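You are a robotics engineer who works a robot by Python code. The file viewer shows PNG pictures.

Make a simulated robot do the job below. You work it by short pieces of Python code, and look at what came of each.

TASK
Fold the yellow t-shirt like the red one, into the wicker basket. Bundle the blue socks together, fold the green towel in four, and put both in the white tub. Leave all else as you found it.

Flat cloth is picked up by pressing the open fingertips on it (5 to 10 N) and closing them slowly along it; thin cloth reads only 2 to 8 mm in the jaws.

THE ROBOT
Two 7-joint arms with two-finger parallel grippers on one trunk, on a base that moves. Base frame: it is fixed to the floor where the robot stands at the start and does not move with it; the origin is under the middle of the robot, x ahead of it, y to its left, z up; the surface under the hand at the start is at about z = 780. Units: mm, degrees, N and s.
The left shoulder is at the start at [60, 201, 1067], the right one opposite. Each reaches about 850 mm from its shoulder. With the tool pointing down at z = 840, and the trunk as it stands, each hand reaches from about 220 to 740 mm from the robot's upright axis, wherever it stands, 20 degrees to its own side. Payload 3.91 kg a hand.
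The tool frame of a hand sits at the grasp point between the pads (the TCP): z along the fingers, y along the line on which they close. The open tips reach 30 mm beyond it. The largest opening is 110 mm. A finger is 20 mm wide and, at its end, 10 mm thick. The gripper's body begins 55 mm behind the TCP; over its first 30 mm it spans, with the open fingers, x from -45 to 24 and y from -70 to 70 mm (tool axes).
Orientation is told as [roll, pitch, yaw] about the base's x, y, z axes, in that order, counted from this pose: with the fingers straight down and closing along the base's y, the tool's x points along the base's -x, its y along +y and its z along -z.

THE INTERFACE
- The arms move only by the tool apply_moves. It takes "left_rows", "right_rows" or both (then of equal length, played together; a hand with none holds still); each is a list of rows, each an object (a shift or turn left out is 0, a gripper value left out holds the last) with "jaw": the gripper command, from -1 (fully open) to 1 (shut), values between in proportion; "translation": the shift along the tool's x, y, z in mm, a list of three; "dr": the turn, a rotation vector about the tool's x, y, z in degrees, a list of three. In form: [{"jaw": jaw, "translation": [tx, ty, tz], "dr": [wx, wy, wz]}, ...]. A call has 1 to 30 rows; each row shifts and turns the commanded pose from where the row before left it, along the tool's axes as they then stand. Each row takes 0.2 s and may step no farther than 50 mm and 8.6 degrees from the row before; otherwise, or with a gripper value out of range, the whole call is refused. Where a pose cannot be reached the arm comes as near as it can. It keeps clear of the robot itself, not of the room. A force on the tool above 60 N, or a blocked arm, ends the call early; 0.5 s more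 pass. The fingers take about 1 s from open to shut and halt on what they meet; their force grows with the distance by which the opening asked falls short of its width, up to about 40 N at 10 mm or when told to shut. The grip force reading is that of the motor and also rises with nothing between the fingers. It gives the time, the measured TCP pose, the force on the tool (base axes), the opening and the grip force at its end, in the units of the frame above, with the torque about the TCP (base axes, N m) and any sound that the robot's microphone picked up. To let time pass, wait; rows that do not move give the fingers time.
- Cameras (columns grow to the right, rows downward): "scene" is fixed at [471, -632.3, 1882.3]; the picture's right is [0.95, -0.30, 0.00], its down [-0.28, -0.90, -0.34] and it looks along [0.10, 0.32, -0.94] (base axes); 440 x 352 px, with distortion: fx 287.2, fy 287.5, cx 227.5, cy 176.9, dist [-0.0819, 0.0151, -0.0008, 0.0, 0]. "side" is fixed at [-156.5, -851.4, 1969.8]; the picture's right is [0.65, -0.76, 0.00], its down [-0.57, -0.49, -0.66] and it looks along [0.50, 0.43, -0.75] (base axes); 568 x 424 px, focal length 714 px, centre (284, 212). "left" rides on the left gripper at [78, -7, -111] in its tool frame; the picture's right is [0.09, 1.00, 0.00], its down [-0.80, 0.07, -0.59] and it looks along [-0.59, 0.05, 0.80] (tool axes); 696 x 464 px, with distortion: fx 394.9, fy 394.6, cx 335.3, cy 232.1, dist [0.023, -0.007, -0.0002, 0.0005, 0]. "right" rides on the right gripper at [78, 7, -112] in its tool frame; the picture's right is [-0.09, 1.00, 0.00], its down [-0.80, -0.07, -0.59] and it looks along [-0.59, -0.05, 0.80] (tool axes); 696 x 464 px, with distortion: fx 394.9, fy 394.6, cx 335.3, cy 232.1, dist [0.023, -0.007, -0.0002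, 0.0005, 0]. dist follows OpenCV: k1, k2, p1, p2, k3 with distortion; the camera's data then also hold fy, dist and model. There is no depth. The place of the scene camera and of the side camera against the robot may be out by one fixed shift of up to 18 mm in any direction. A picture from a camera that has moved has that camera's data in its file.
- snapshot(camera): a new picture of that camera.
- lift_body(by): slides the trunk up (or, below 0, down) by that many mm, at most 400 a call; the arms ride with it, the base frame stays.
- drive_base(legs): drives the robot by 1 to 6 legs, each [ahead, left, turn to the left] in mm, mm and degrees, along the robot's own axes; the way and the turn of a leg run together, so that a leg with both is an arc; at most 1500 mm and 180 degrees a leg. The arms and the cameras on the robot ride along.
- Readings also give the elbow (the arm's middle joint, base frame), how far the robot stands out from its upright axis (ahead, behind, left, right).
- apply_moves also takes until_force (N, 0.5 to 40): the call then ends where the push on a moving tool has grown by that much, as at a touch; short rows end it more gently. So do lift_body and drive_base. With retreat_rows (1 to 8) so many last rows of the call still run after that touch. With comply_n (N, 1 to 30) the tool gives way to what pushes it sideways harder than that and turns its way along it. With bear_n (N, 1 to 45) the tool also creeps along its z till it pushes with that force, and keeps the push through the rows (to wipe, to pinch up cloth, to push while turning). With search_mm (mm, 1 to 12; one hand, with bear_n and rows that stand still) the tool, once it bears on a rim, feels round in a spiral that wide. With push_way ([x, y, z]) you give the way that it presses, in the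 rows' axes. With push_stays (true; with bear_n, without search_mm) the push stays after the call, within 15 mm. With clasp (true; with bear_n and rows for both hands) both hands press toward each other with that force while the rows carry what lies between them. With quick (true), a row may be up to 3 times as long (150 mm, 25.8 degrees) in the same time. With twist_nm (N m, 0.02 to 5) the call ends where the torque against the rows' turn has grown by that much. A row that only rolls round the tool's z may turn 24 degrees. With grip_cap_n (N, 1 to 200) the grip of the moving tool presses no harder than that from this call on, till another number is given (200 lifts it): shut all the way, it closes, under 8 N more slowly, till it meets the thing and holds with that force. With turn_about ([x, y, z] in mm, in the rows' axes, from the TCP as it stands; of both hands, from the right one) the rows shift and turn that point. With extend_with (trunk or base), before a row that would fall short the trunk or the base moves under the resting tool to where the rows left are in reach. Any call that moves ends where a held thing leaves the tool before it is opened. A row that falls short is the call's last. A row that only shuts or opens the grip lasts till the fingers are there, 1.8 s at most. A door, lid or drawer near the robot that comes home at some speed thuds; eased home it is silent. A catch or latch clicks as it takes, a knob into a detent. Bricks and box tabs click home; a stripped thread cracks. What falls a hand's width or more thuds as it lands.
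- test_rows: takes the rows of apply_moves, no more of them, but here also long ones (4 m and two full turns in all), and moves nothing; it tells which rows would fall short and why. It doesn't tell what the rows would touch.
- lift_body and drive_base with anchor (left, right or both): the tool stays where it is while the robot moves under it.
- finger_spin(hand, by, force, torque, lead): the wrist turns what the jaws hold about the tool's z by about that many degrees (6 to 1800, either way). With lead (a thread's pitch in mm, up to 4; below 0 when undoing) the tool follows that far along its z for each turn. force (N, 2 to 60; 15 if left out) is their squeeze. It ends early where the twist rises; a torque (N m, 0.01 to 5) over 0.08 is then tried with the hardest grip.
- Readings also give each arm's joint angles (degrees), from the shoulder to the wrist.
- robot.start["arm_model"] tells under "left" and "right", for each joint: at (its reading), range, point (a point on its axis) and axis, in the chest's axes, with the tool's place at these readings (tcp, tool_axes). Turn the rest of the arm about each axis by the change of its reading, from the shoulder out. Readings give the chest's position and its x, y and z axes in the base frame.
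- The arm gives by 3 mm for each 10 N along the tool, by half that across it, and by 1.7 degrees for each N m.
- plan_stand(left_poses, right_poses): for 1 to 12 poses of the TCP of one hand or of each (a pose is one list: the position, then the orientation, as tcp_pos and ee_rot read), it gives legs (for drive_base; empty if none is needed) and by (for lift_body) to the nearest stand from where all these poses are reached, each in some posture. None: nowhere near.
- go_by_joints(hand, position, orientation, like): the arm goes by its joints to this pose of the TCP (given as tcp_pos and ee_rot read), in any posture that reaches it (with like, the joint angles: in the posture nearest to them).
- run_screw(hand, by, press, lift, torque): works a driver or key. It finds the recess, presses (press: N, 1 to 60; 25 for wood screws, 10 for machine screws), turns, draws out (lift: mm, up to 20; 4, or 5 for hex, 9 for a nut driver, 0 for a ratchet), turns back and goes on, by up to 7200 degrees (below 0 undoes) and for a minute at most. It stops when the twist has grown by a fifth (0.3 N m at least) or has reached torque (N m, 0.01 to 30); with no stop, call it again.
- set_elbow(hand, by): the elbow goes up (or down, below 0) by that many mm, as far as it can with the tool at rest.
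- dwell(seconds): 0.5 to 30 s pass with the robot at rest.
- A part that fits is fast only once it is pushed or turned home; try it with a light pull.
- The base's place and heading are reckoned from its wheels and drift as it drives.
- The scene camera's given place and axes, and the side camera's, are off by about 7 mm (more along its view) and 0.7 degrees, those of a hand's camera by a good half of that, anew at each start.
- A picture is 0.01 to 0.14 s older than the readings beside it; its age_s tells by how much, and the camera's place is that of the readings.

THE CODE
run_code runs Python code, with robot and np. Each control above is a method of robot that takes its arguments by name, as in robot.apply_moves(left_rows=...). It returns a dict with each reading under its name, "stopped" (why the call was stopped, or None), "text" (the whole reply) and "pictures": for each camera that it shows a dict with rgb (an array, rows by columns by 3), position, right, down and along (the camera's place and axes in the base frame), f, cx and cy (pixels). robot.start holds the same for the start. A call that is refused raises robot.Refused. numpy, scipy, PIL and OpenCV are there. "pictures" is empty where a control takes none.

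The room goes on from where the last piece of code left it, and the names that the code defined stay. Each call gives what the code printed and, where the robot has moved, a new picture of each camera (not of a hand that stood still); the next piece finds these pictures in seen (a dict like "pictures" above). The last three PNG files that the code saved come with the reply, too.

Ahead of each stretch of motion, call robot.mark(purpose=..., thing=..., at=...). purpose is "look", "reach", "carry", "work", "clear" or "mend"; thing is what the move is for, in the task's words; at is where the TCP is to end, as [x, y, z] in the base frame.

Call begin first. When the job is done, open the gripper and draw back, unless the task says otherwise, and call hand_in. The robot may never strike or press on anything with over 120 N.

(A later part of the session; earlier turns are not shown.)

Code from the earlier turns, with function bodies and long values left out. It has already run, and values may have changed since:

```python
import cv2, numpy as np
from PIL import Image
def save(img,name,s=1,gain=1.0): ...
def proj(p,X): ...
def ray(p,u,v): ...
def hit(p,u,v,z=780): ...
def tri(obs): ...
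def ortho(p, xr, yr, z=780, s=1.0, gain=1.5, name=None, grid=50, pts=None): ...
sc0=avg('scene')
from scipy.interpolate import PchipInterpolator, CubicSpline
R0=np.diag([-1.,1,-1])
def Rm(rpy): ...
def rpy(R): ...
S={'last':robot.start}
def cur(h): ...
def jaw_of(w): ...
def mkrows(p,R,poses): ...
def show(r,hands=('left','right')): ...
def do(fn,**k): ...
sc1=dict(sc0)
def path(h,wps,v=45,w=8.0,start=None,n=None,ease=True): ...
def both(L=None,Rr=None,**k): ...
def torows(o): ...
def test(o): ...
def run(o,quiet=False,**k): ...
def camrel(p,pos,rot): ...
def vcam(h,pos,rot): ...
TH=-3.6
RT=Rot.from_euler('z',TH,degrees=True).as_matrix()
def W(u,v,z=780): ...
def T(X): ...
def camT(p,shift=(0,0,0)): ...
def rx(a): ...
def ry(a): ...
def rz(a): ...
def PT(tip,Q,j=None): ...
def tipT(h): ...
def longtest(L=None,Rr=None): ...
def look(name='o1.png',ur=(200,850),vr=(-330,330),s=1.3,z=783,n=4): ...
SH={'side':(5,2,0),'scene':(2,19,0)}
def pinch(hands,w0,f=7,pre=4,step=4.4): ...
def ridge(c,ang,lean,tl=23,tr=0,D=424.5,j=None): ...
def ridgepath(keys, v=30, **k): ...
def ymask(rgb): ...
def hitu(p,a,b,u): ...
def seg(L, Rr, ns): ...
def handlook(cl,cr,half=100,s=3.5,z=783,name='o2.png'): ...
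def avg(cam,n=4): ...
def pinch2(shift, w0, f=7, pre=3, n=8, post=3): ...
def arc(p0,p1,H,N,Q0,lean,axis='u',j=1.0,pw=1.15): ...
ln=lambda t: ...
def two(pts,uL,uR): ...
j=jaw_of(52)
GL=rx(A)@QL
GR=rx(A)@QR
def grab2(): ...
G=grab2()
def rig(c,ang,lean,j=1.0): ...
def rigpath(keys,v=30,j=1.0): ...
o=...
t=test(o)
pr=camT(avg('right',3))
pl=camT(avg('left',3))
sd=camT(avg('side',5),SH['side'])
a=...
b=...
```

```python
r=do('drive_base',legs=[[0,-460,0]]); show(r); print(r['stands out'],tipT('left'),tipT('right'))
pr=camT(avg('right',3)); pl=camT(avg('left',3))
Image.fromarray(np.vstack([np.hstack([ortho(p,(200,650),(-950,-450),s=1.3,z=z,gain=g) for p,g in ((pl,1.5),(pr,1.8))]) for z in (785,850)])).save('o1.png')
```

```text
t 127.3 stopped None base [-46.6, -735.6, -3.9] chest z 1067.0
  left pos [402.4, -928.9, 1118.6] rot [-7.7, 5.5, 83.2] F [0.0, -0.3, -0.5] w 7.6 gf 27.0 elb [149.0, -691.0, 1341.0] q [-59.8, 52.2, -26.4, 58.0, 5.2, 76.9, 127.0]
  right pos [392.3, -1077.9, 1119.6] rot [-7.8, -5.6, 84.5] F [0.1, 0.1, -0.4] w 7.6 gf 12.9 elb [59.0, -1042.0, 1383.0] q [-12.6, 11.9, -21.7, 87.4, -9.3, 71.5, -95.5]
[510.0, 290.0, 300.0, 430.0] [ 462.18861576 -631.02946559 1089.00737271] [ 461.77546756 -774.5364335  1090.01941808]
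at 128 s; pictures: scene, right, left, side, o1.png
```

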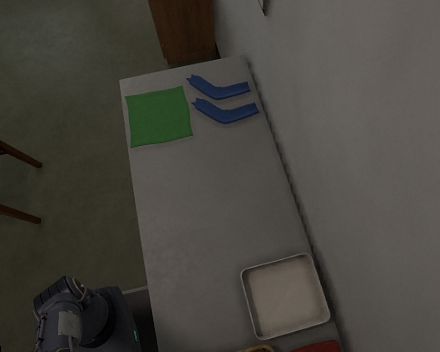

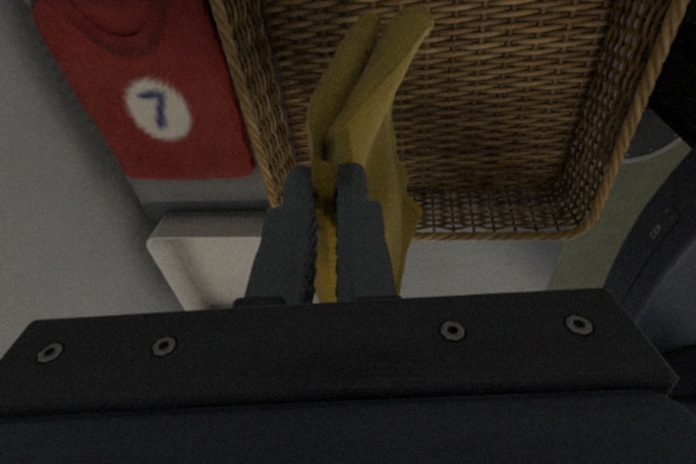

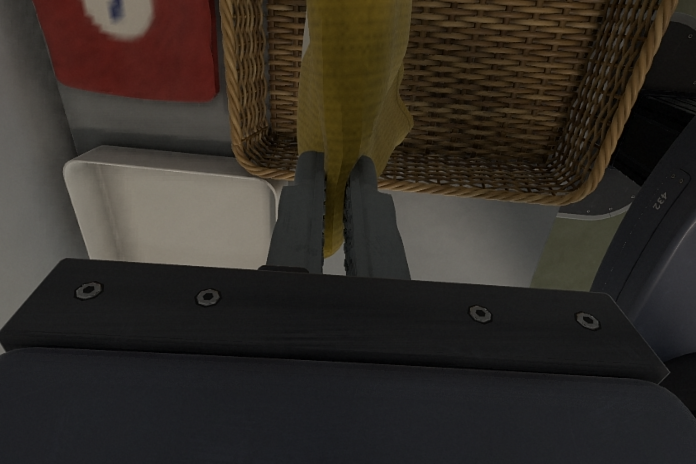

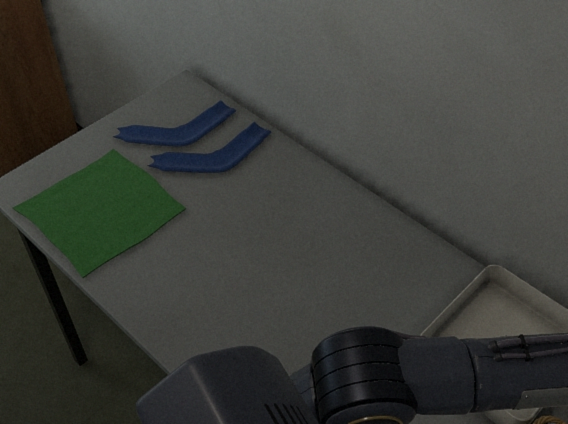

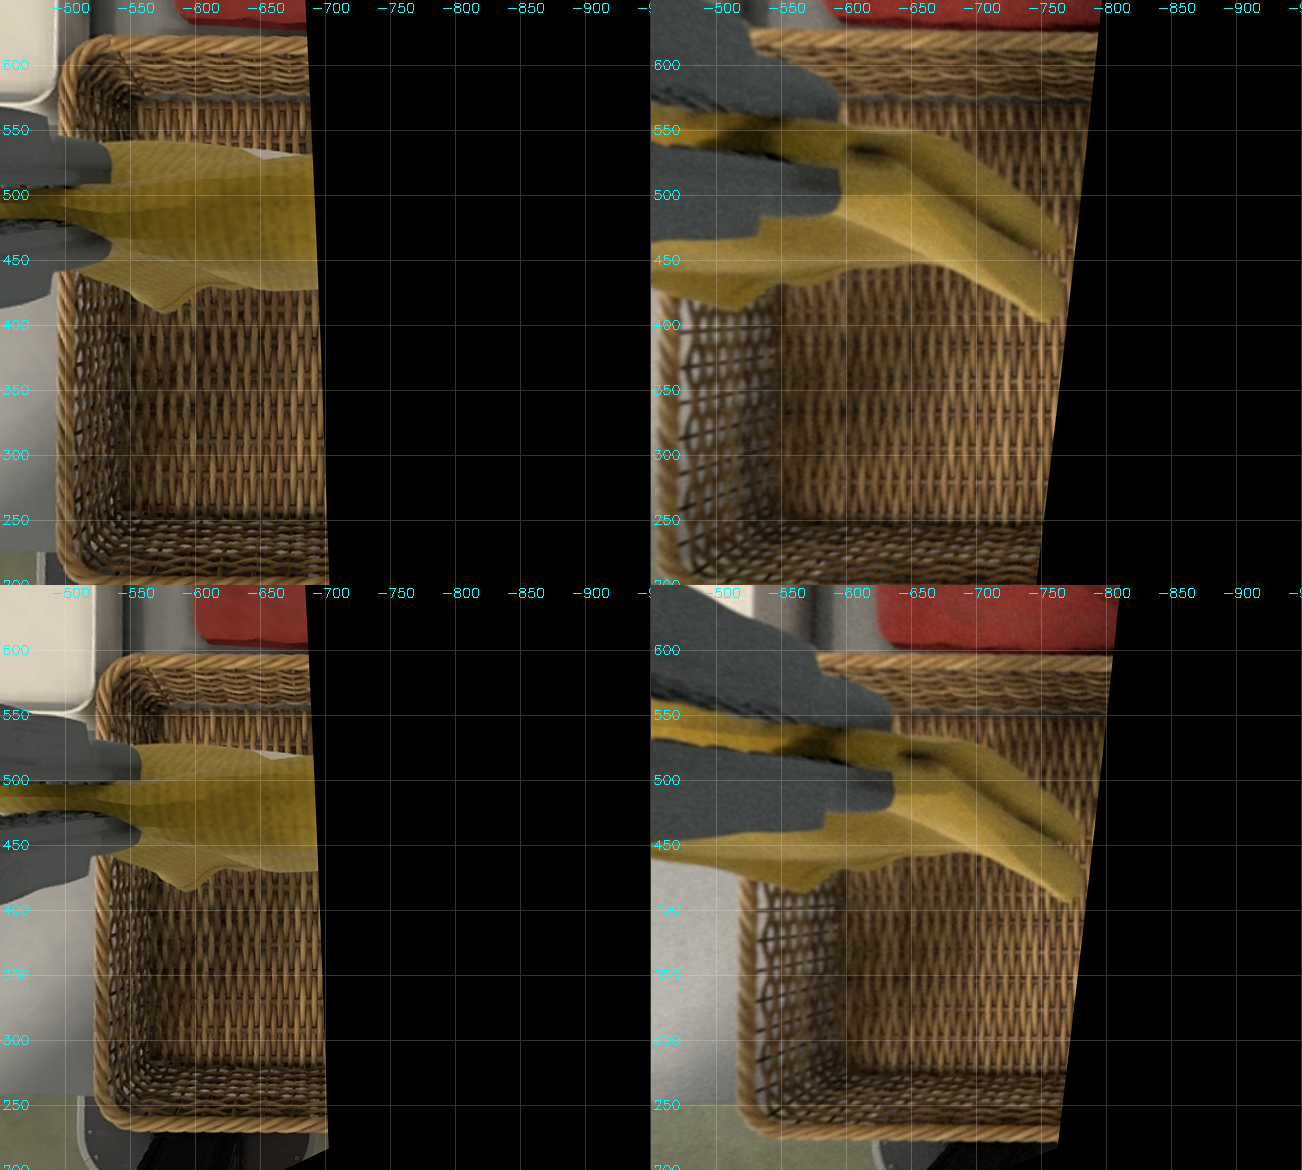

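```python
c=(tipT('left')+tipT('right'))/2
o=rigpath([(*c,87.3,-8),(555,-686,1075,87.3,-14),(586,-684,1030,87.3,-16),(584,-684,1003,87.3,-16)],v=18)
print(len(o['left'])); t=test(o); print(t.keys())
def wall(r): 
    b=T([*r['robot x, y, heading'][:2],0]); print('right extent v',round(b[1]-r['stands out'][3]),'elbow',T(r['right_elbow']).round())
if 'every row' in t['text']:
    r=run(o); print(tipT('left'),tipT('right')); wall(r)
```

```text
11
every row is in reach
dict_keys(['stopped', 'text', 'every row is in reach', 'pictures'])
t 130.7 stopped None base [-46.6, -735.5, -3.9] chest z 1067.0
  left pos [520.9, -918.8, 1031.7] rot [-15.4, 4.8, 82.5] F [-0.2, -0.3, -0.5] w 7.6 gf 26.6 elb [216.0, -715.0, 1282.0] q [-48.4, 64.6, -26.8, 49.4, 4.1, 64.5, 119.8]
  right pos [510.9, -1067.5, 1031.4] rot [-15.7, -5.9, 85.3] F [0.2, -0.2, -0.2] w 7.6 gf 12.3 elb [165.0, -1033.0, 1345.0] q [-5.5, 31.1, -17.8, 78.8, -2.9, 53.3, -98.2]
[ 583.74996522 -613.39579131 1002.87857442] [ 583.49653335 -756.6614829  1002.67223423]
right extent v -873 elbow [ 228. -747. 1345.]
at 131 s; pictures: scene, right, left, side
```

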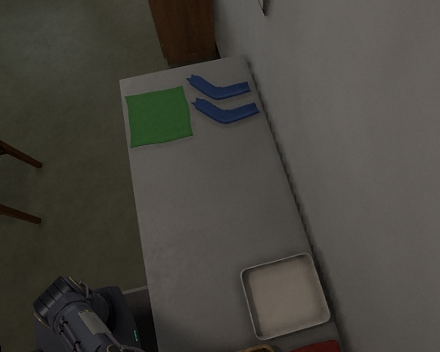

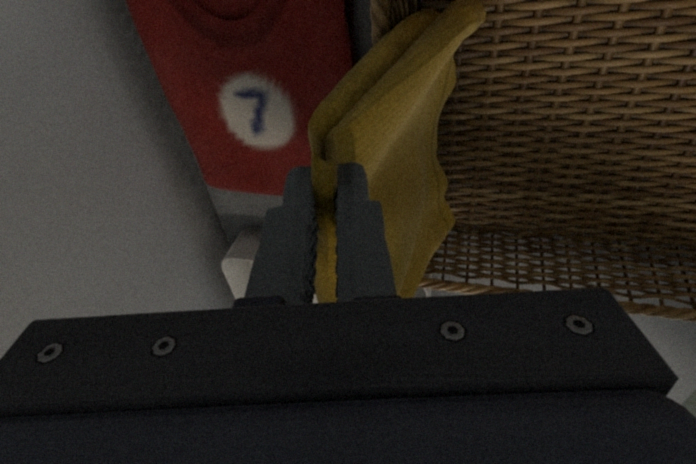

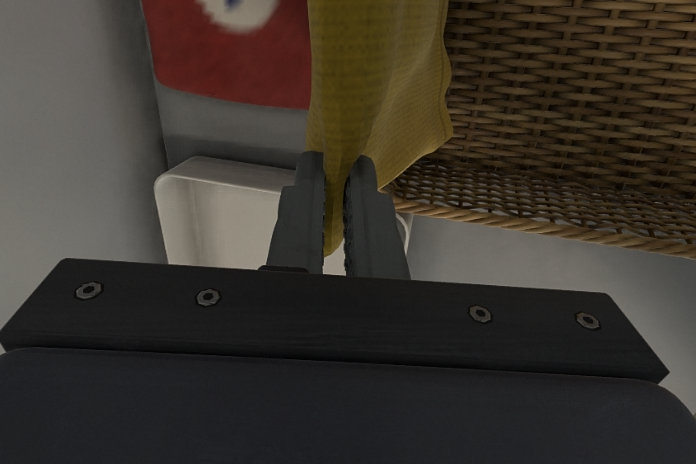

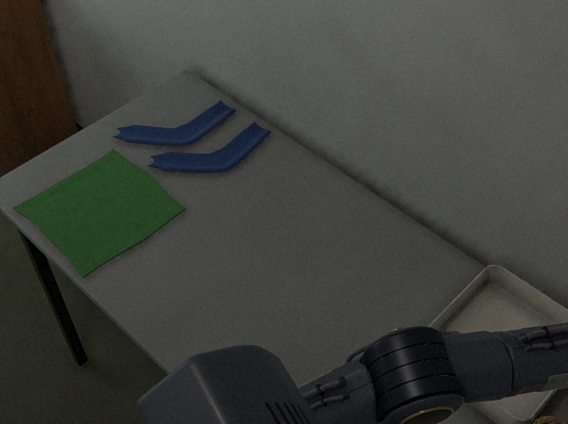

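```python
pr=camT(avg('right',2)); pl=camT(avg('left',2))
print(tri([(pr,454,219),(pl,452,133)]))
c=(tipT('left')+tipT('right'))/2
o=rigpath([(*c,87.3,-16),(580,-684,992,87.3,-16),(550,-684,983,87.3,-16),(510,-684,967,87.3,-16),(470,-684,936,87.3,-17)],v=14)
print(len(o['left'])); t=test(o)
if 'every row' in t['text']:
    r=run(o); print(tipT('left'),tipT('right')); wall(r)
```

```text
(array([ 532.59055564, -583.10778479,  813.45455486]), [array([-1.9, -0.3]), array([2.3, 0.5])])
10
every row is in reach
t 133.7 stopped None base [-46.6, -735.5, -3.9] chest z 1066.8
  left pos [407.9, -911.2, 964.9] rot [-16.6, 5.3, 82.2] F [-0.1, 0.1, -0.2] w 7.6 gf 26.6 elb [147.0, -715.0, 1327.0] q [-61.7, 56.6, -28.4, 83.6, 3.7, 41.1, 126.9]
  right pos [396.2, -1058.8, 964.3] rot [-16.8, -5.3, 85.7] F [0.0, -0.2, -0.4] w 7.6 gf 13.0 elb [104.0, -1043.0, 1370.0] q [-6.2, 19.7, -21.4, 110.0, -5.9, 31.6, -100.2]
[ 471.06525403 -613.22585423  936.27323631] [ 469.00579741 -755.44634267  935.70319997]
right extent v -873 elbow [ 168. -761. 1370.]
at 134 s; pictures: scene, right, left, side
```

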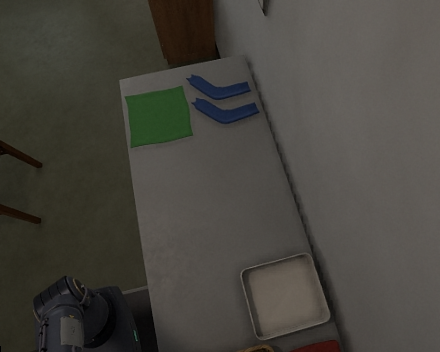

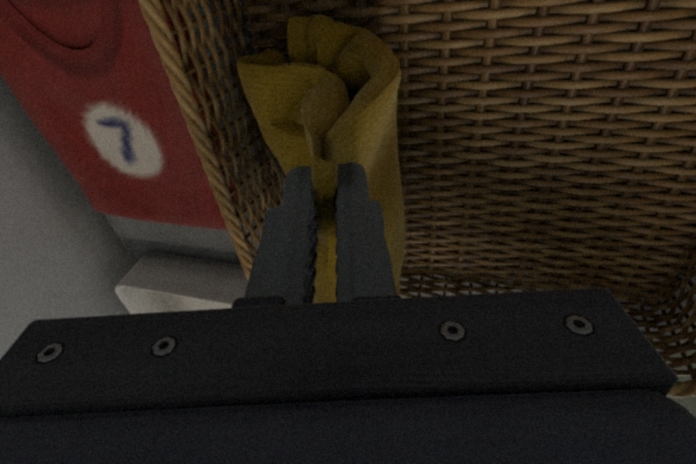

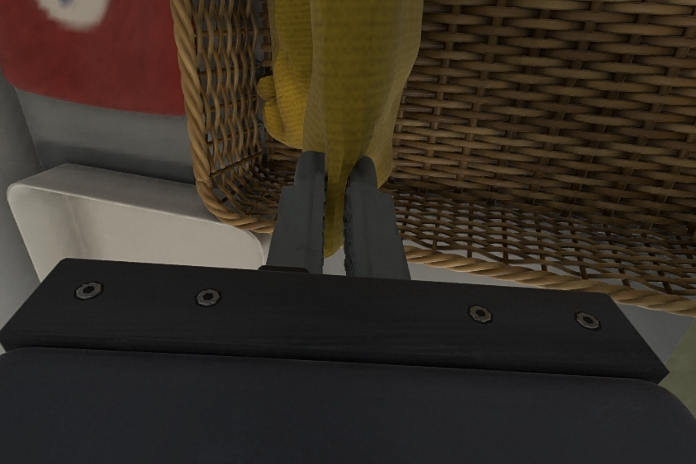

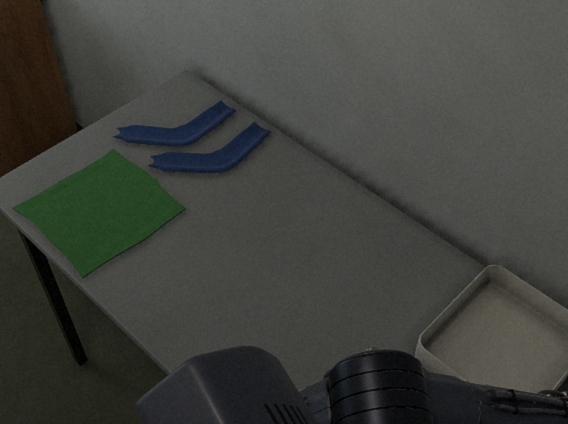

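```python
pr=camT(avg('right',4)); pl=camT(avg('left',4))
print(hit(pr,238,62,800),hit(pr,290,20,792),hit(pl,258,88,800),hit(pl,275,140,795))
a=cv2.resize(np.clip(pl['rgb'][0:280,200:460]*1.8,0,255).astype(np.uint8),None,fx=3,fy=3,interpolation=cv2.INTER_CUBIC)
b=cv2.resize(np.clip(pr['rgb'][0:280,190:450]*2.4,0,255).astype(np.uint8),None,fx=3,fy=3,interpolation=cv2.INTER_CUBIC)
Image.fromarray(np.hstack([a,b])).save('c.png')
```

```text
[ 577.0066802  -760.70394228  800.        ] [ 534.54797705 -783.60419603  792.        ] [ 568.90650235 -615.17399173  800.        ] [ 559.01969082 -576.00498953  795.        ]
at 134 s; pictures: c.png
```

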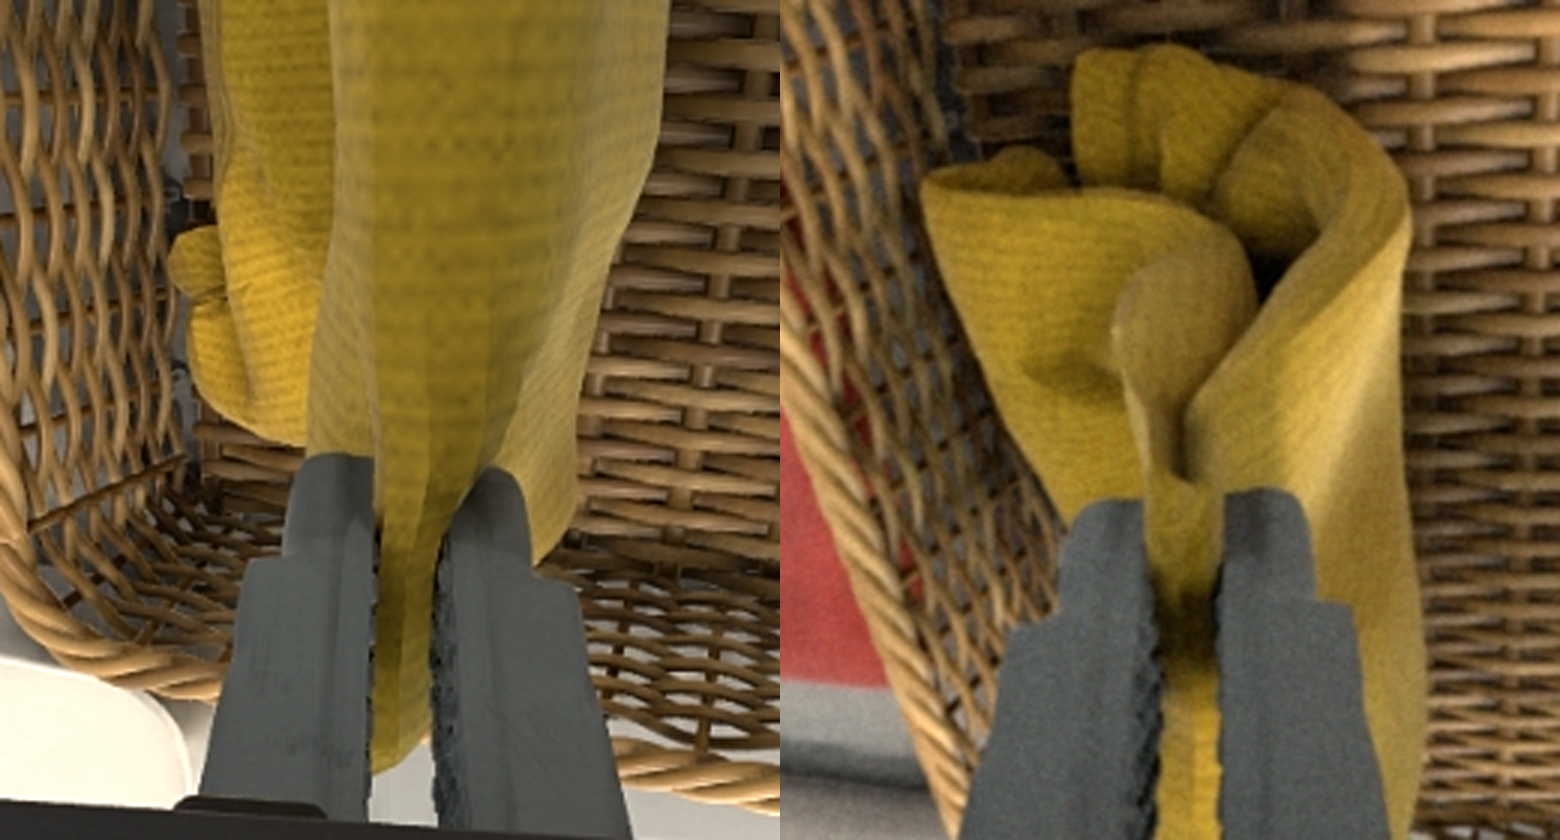

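```python
c=(tipT('left')+tipT('right'))/2
o=rigpath([(*c,87.3,-17),(430,-684,900,87.3,-16),(390,-684,858,87.3,-15)],v=18)
t=test(o)
r=run(o); wall(r)
if T(r['right_elbow'])[1]>-800:
    c=(tipT('left')+tipT('right'))/2
    o=rigpath([(*c,87.3,-15),(362,-684,826,87.3,-15),(343,-684,809,87.3,-15)],v=14); t=test(o)
    if 'every row' in t['text']:
        r=run(o); wall(r); print(tipT('left'),tipT('right'))
```

```text
every row is in reach
t 135.8 stopped None base [-46.6, -735.5, -3.9] chest z 1066.8
  left pos [328.6, -905.0, 886.3] rot [-14.6, 4.8, 82.6] F [0.0, -0.1, -0.3] w 7.6 gf 27.1 elb [121.0, -743.0, 1317.0] q [-68.0, 60.5, -26.7, 97.9, 6.7, 27.4, 132.1]
  right pos [317.9, -1053.5, 886.7] rot [-15.1, -5.8, 85.5] F [0.1, -0.3, -0.5] w 7.6 gf 12.7 elb [114.0, -1062.0, 1359.0] q [3.7, 21.6, -18.7, 126.3, -4.5, 13.7, -107.2]
right extent v -873 elbow [ 179. -779. 1359.]
every row is in reach
t 137.3 stopped None base [-46.6, -735.5, -3.9] chest z 1066.8
  left pos [281.6, -903.6, 838.1] rot [-14.7, 4.7, 82.5] F [0.5, -0.1, 0.9] w 7.6 gf 27.9 elb [103.0, -770.0, 1299.0] q [-72.3, 65.5, -25.0, 104.0, 9.7, 18.1, 135.6]
  right pos [271.1, -1051.5, 838.1] rot [-14.5, -5.5, 85.4] F [0.2, -0.3, 0.1] w 7.6 gf 12.2 elb [136.0, -1087.0, 1337.0] q [14.2, 26.9, -14.3, 134.0, -6.1, 0.1, -111.0]
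right extent v -873 elbow [ 202. -802. 1337.]
[ 343.61751888 -613.1850727   809.17954384] [ 342.55040614 -755.91028626  809.18928558]
at 137 s; pictures: scene, right, left, side
```

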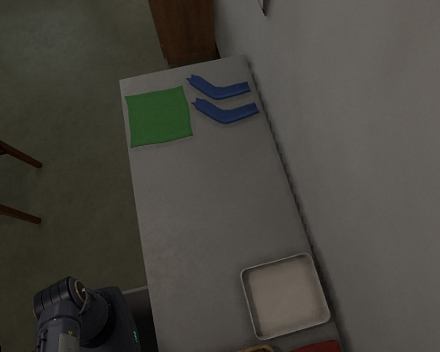

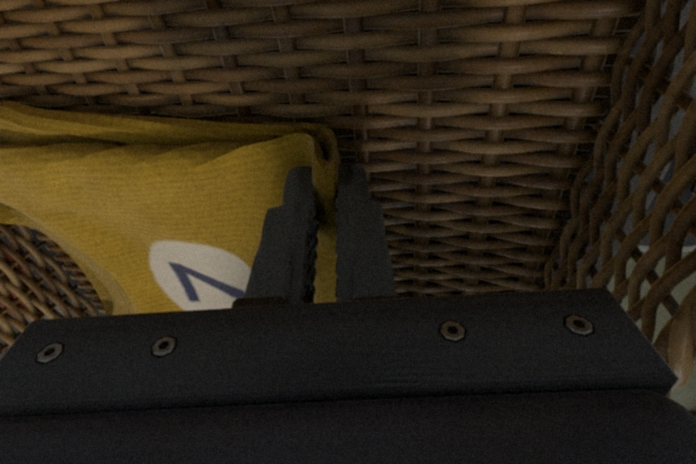

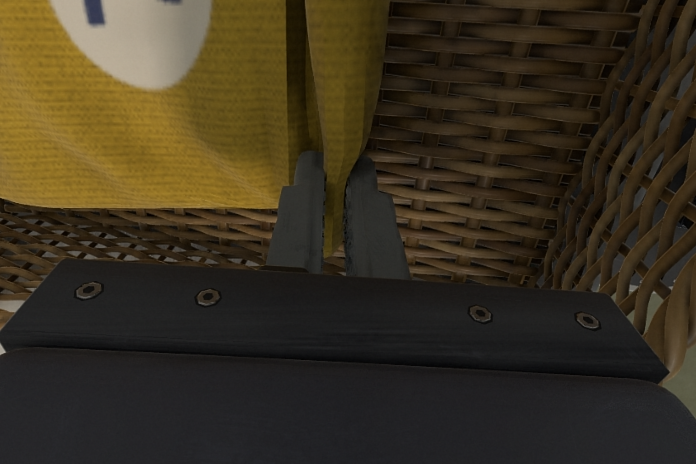

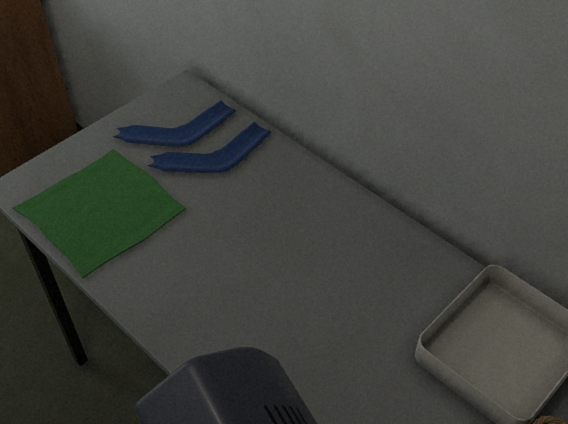

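```python
def rigw(pts): 
    ps=[rig((u,v,z),87.3,a,jaw_of(w)) for u,v,z,a,w in pts]; return [p[0] for p in ps],[p[1] for p in ps]
L,Rr=rigw([(332,-684,812,-10,30),(308,-684,814,-3,34),(293,-684,820,0,34),(300,-682,860,0,34),(370,-678,930,0,34)])
o=seg(L,Rr,[5,3,2,3,4]); t=test(o)
robot.mark(purpose='clear',thing='folded yellow t-shirt',at=Rr[-1][0].round().tolist())
if 'every row' in t['text']:
    r=run(o); wall(r)
    pr=camT(avg('right',4)); pl=camT(avg('left',4))
    Image.fromarray(np.hstack([ortho(p,(230,620),(-880,-500),s=2.2,z=805,gain=g) for p,g in ((pl,1.7),(pr,2.1))])).save('o1.png')
```

```text
every row is in reach
t 141.2 stopped None base [-46.6, -735.5, -3.9] chest z 1066.9
  left pos [316.2, -898.8, 959.7] rot [0.7, 5.4, 83.9] F [-0.3, 0.1, -0.1] w 32.7 gf 0.1 elb [148.0, -688.0, 1343.0] q [-59.9, 51.5, -20.0, 89.7, 7.6, 52.0, 128.4]
  right pos [306.1, -1047.5, 960.2] rot [0.5, -6.0, 83.5] F [0.1, -0.6, -0.1] w 32.7 gf 0.1 elb [79.0, -1039.0, 1379.0] q [-11.3, 15.4, -27.1, 115.7, -9.2, 47.4, -96.1]
right extent v -863 elbow [ 142. -758. 1379.]
at 141 s; pictures: scene, right, left, side, o1.png
```

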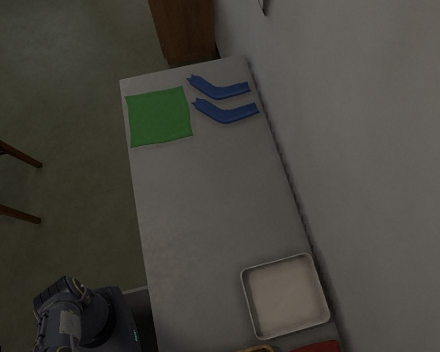

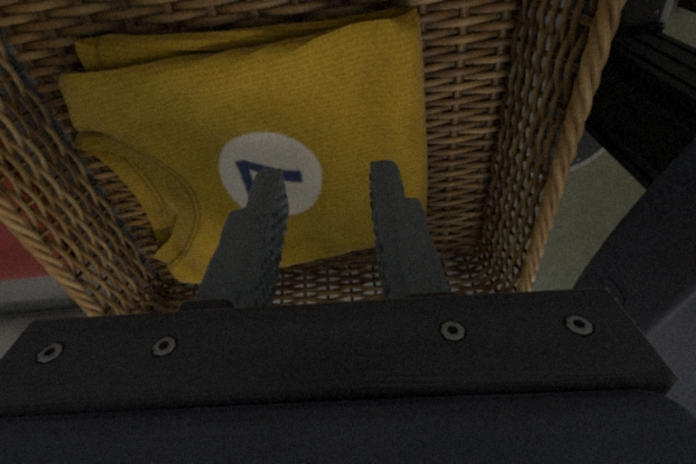

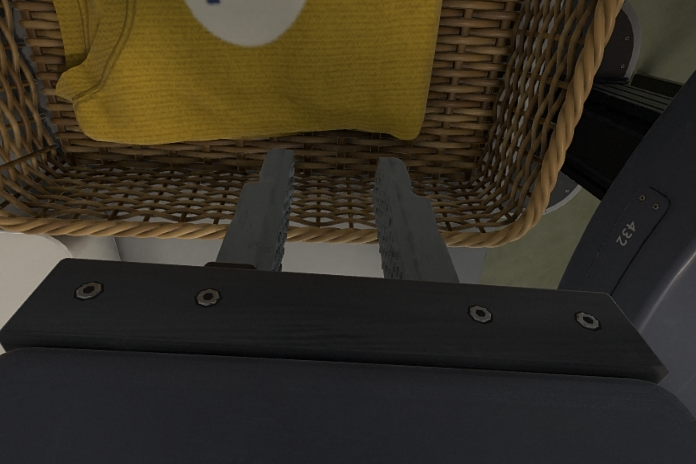

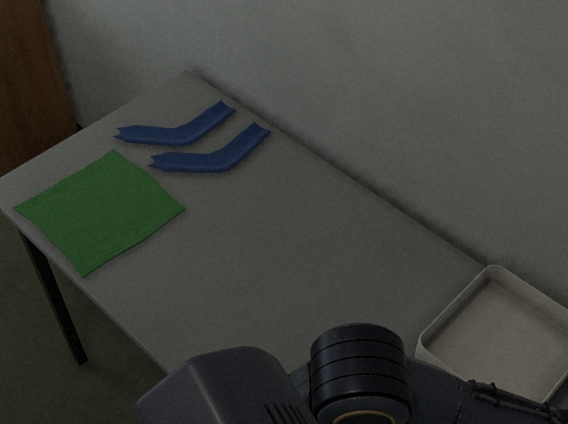

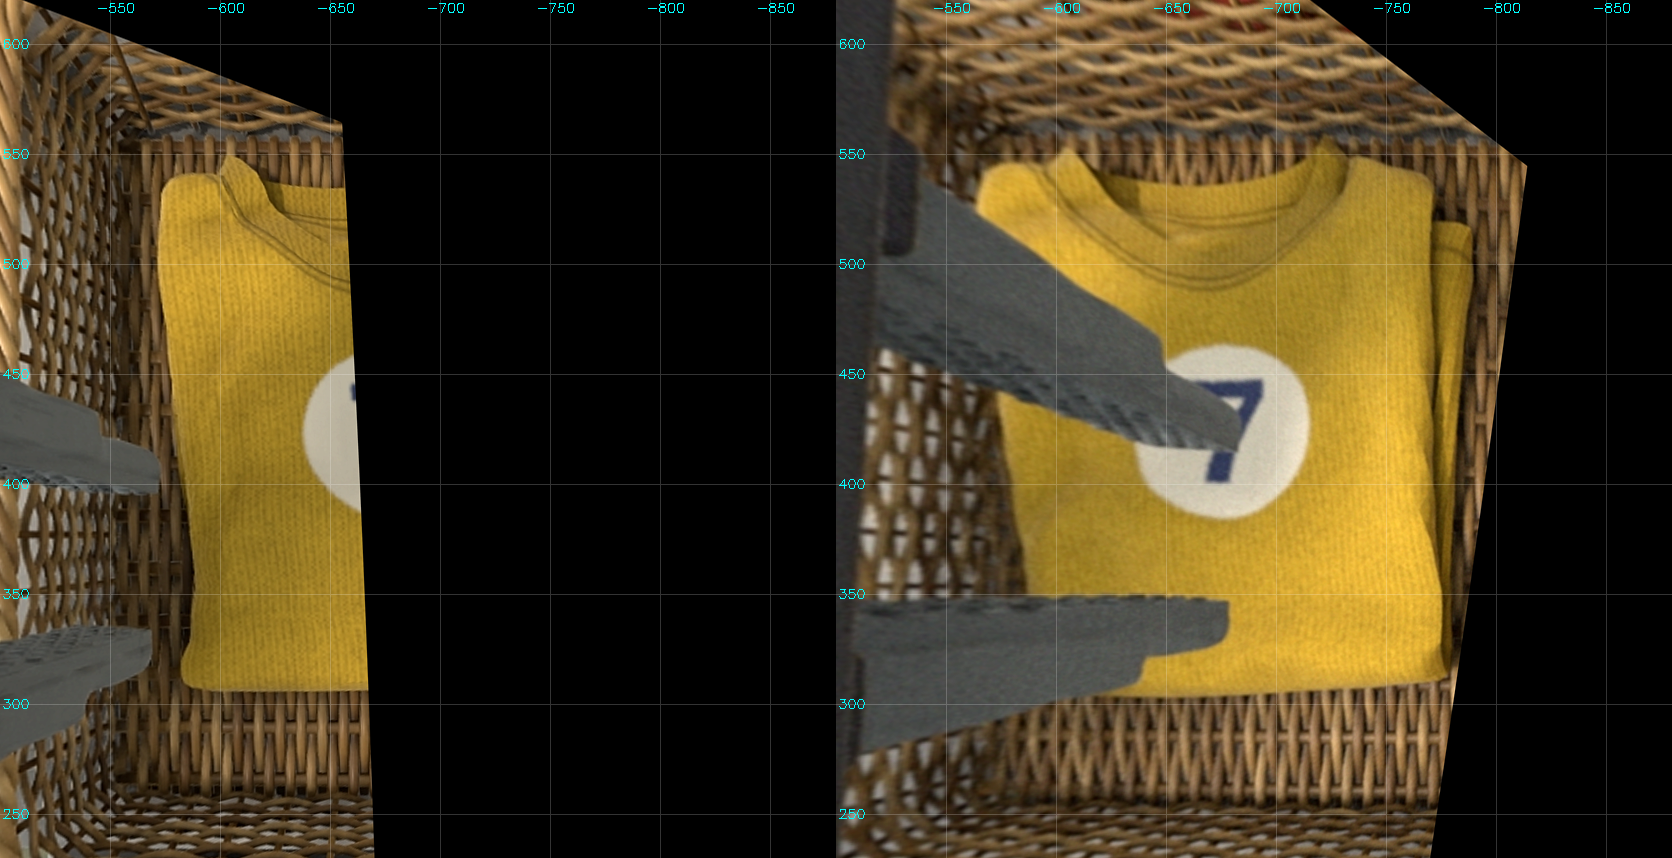

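```python
look(ur=(200,860),vr=(150,720),s=1.5,z=785,n=8)
sd=S['sd']; save(sd['rgb'][85:190,95:290],'c.png',7,2.2)
```

```text
at 141 s; pictures: o1.png, c.png
```

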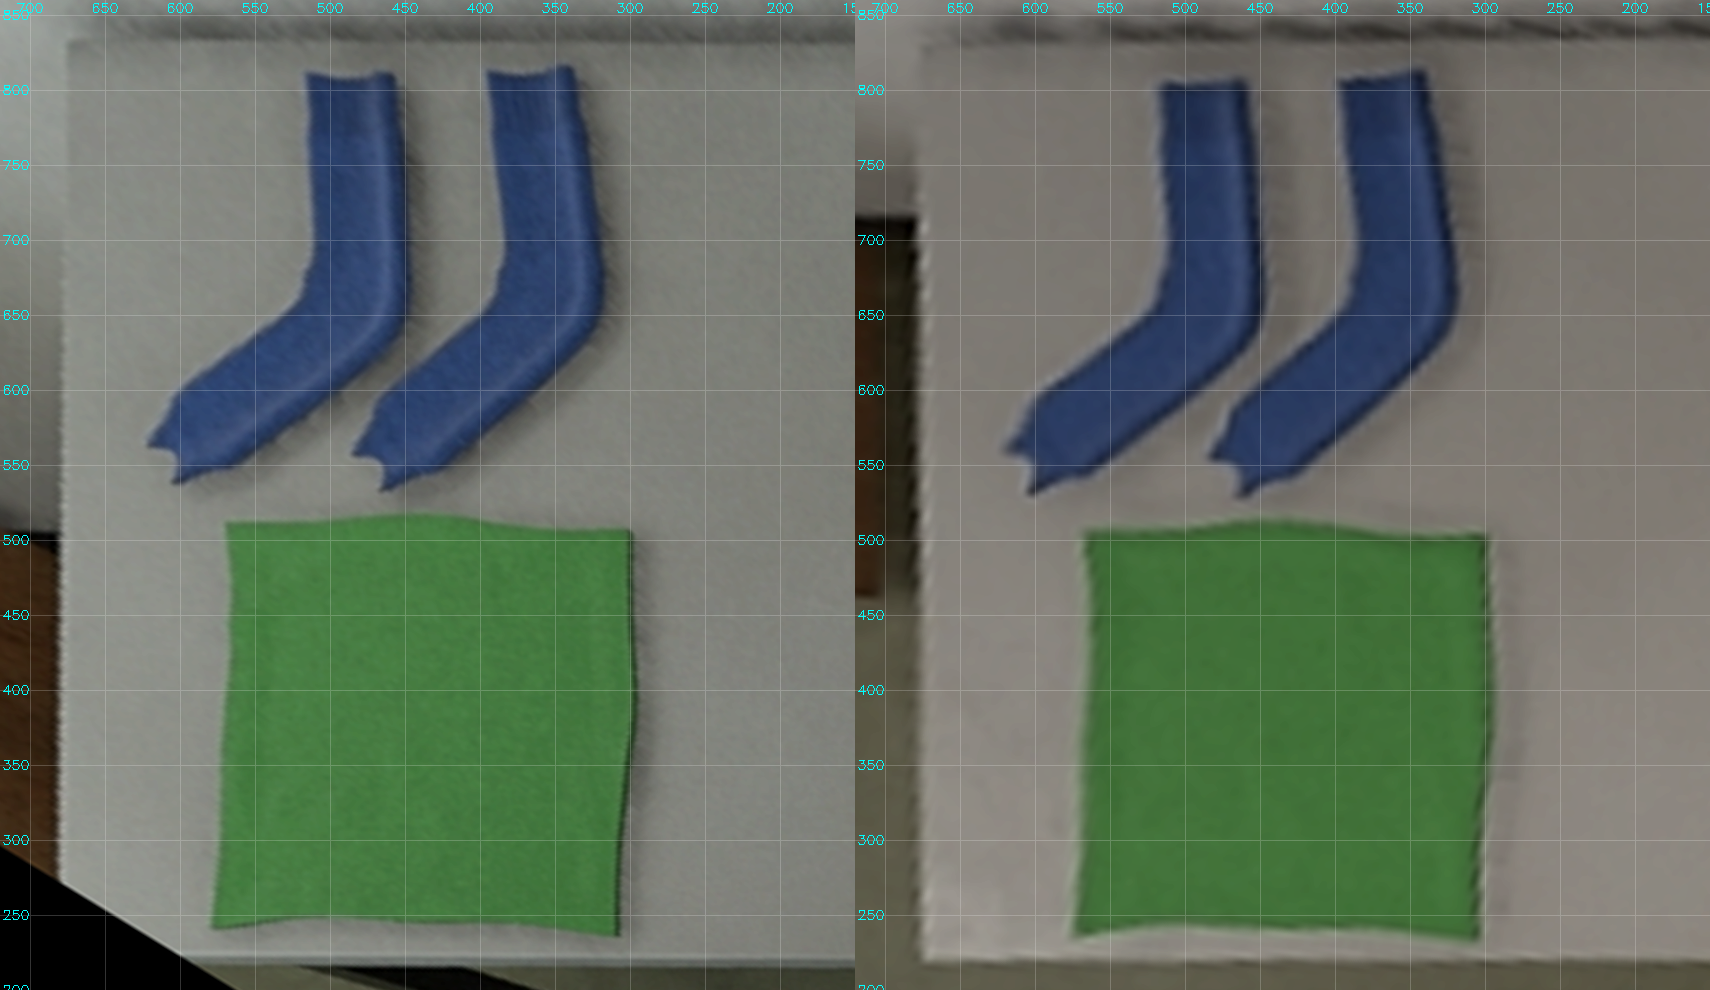

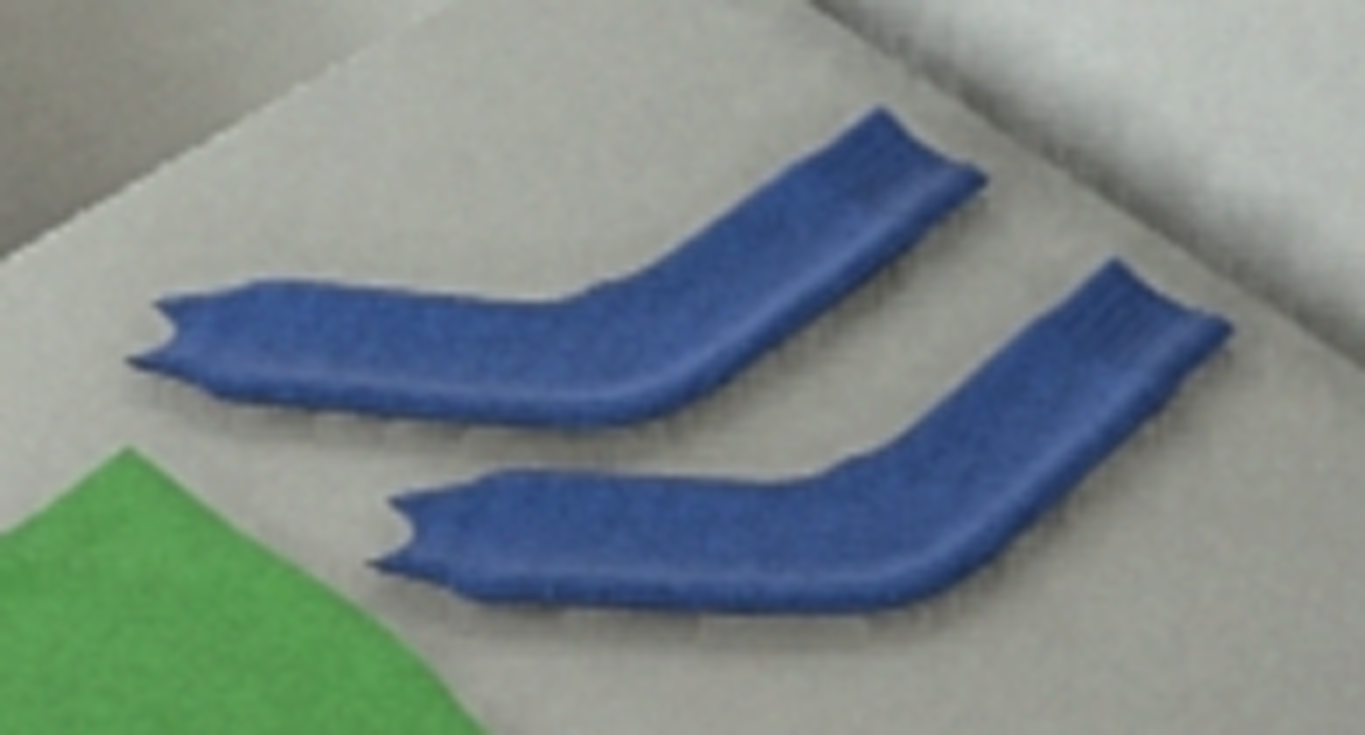

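```python
cd=camT(S['sd'],SH['side'])
print('leg foot',hit(cd,82,364,0).round(),hit(cd,78,366,0).round(),hit(cd,87,361,0).round())
cs=camT(S['sc'],SH['scene']); print('chair feet',hit(cs,39,165,0).round(),hit(cs,39,221,0).round())
def baseT():
    x,y,h=S['last']['robot x, y, heading']; return T([x,y,0])[:2],h-TH
def virt(pose,b,hd=0):
    # pose as seen from a base at b (table axes), put onto the base as it stands now
    p,R,j=pose; b0,h0=baseT(); A=rz(h0-hd)
    q=A@(T(p)-[b[0],b[1],0])+[b0[0],b0[1],0]
    return (W(*q),RT@A@RT.T@R,j)
print(baseT())
SA=dict(cuff=np.array([782,487.]),toe=np.array([572,579.]),ang=0.)
SB=dict(cuff=np.array([784,366.]),toe=np.array([571,444.]),ang=4.)
for b in ((100,325),(120,325)):
  for tilt in (18,24):
    print(b,tilt)
    L=[PT((520,450,900),rz(20))];Rr=[PT((600,200,900),rz(20))]
    for s in (SB,SA):
        for z in (860,786):
            L.append(PT((*s['toe'],z),rz(s['ang']-53))); Rr.append(PT((*s['cuff'],z),rz(s['ang'])@ry(-tilt)))
    L.append(PT((590,240,800),rz(-53-66))); Rr.append(PT((590,10,800),rz(-66)@ry(-tilt)))
    longtest([virt(a,b) for a in L],[virt(a,b) for a in Rr])
```

```text
leg foot [263. 629.   0.] [250. 632.   0.] [279. 626.   0.]
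chair feet [-649.  772.    0.] [-657.  348.    0.]
(array([  -1.92332951, -463.13465731]), -0.2999999999999998)
(100, 325) 18
right hand would fall short: row 4, 5 (row 4: joint 4 at its end (1 is at the shoulder); short by 13.0 mm and 0.0 degrees; another posture of the arm reaches the last pose; with extend_with the robot looks for a place from which the rows are in reach)
(100, 325) 24
every row is in reach
(120, 325) 18
every row is in reach
(120, 325) 24
every row is in reach
at 141 s; pictures: scene, side
```

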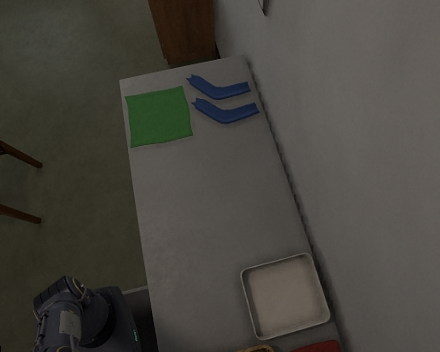

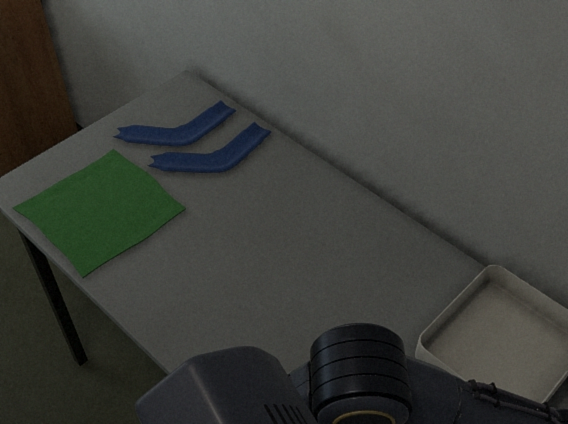

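```python
pr=avg('right',8); pl=avg('left',8)
def g(im): return (255*(im/255.)**0.45).astype(np.uint8)
a=cv2.resize(g(pl['rgb'][0:330,520:696]),None,fx=3,fy=3,interpolation=cv2.INTER_CUBIC)
b=cv2.resize(g(pr['rgb'][0:330,520:696]),None,fx=3,fy=3,interpolation=cv2.INTER_CUBIC)
Image.fromarray(np.hstack([a,b])).save('c.png')
Image.fromarray(cv2.resize(g(sc0['rgb'][150:260,0:160]),None,fx=7,fy=7,interpolation=cv2.INTER_CUBIC)).save('d.png')
for z in (150,200,250,300,350): print(z,hit(sc1,105.5,221.7,z).round(),hit(sc1,112,247,z).round())
b0,_=baseT()
for z in (200,250,500,750,800): print(z,(hit(camT(pl),590,82,z)-[*b0,0]).round(),(hit(camT(pl),610,75,z)-[*b0,0]).round(),(hit(camT(pl),578,150,z)-[*b0,0]).round())
```

```text
150 [-141.  -71.  150.] [-129. -235.  150.]
200 [-123.  -87.  200.] [-111. -246.  200.]
250 [-105. -102.  250.] [ -94. -257.  250.]
300 [ -87. -118.  300.] [ -76. -268.  300.]
350 [ -69. -134.  350.] [ -59. -278.  350.]
200 [-186.  -64.  200.] [-223.  -79.  200.] [-216.   84.  200.]
250 [-154.  -72.  250.] [-189.  -86.  250.] [-182.   68.  250.]
500 [   6. -112.  500.] [ -18. -122.  500.] [-13. -15. 500.]
750 [ 167. -153.  750.] [ 153. -158.  750.] [156. -97. 750.]
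800 [ 199. -161.  800.] [ 187. -165.  800.] [ 190. -114.  800.]
at 141 s; pictures: c.png, d.png
```

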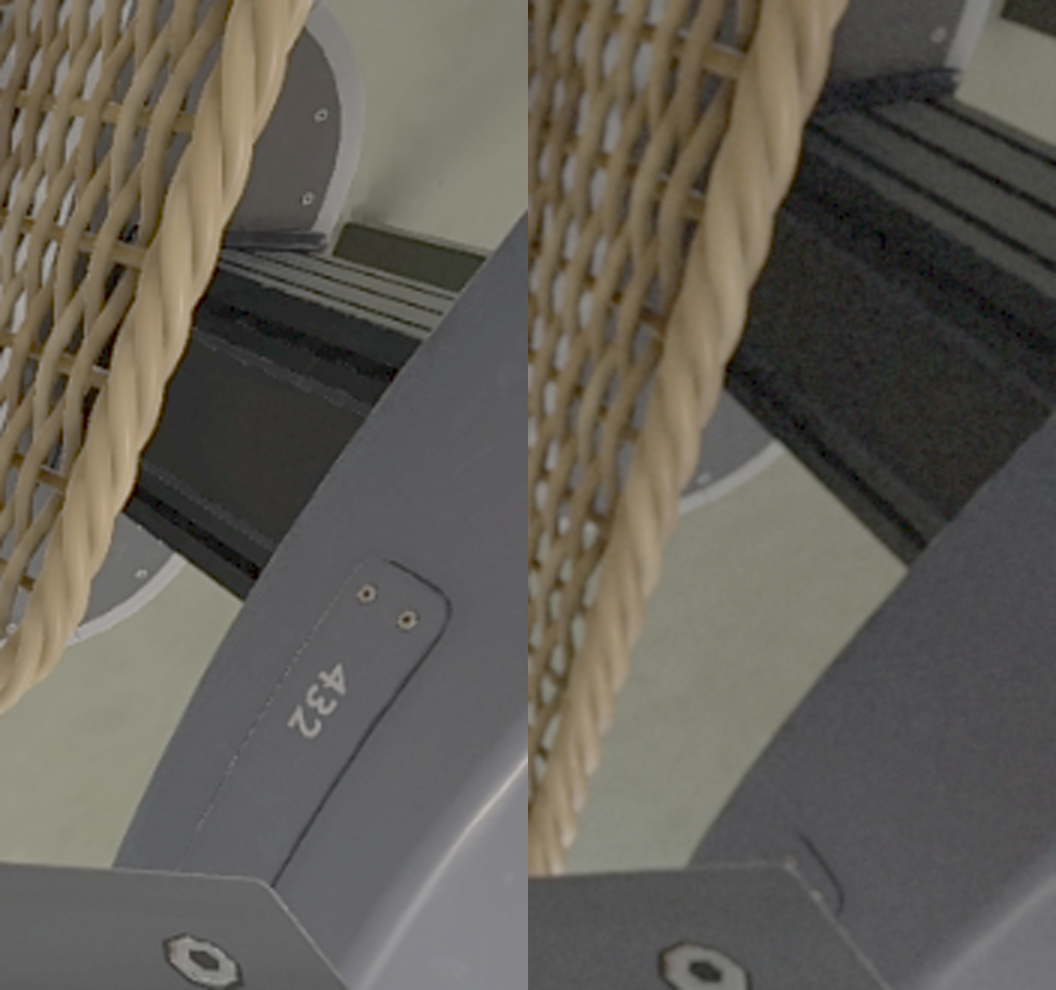

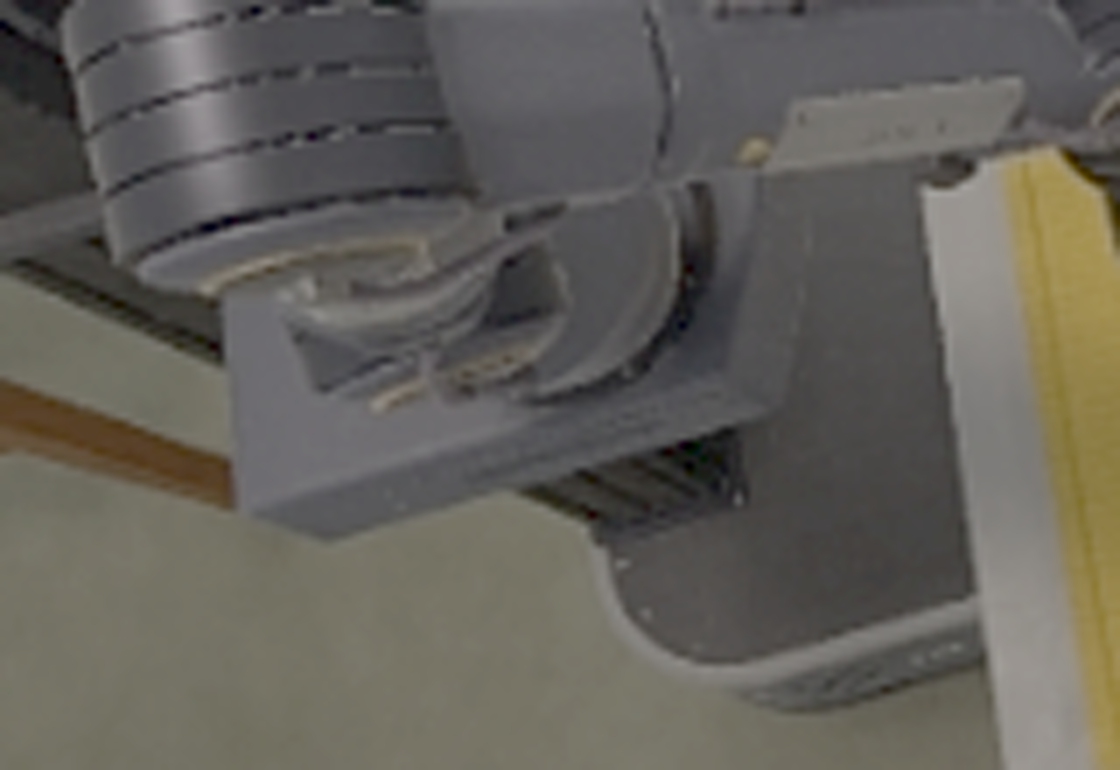

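```python
for z in (780,815):
    print(z,[(hit(camT(pl),u,v,z)-[*b0,0]).round()[:2].tolist() for u,v in ((672,100),(640,140),(601,200),(560,282))],[(hit(camT(pr),u,v,z)-[*b0,0]).round()[:2].tolist() for u,v in ((692,142),(647,189),(600,247),(577,283))])
def virt(pose,b,hd=0,dz=0):
    p,R,j=pose; b0,h0=baseT(); A=rz(h0-hd)
    q=A@(T(p)-[b[0],b[1],0])+[b0[0],b0[1],-dz]
    return (W(*q),RT@A@RT.T@R,j)
for b in ((150,305),(170,305)):
  for tilt in (18,23):
    print(b,tilt)
    L=[PT((560,450,900),rz(20))];Rr=[PT((640,200,900),rz(20))]
    for s in (SB,SA):
        for z in (870,786):
            L.append(PT((*s['toe'],z),rz(s['ang']-53))); Rr.append(PT((*s['cuff'],z),rz(s['ang'])@ry(-tilt)))
    L.append(PT((620,270,800),rz(-53-66))); Rr.append(PT((620,40,800),rz(-66)@ry(-tilt)))
    longtest([virt(a,b,0,45) for a in L],[virt(a,b,0,45) for a in Rr])
```

```text
780 [[121.0, -147.0], [131.0, -117.0], [141.0, -64.0], [145.0, 24.0]] [[90.0, -178.0], [108.0, -134.0], [126.0, -64.0], [134.0, -9.0]]
815 [[151.0, -154.0], [160.0, -127.0], [168.0, -81.0], [173.0, -3.0]] [[123.0, -203.0], [139.0, -165.0], [155.0, -103.0], [162.0, -55.0]]
(150, 305) 18
every row is in reach
(150, 305) 23
every row is in reach
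(170, 305) 18
every row is in reach
(170, 305) 23
every row is in reach
at 141 s; pictures: scene, side
```

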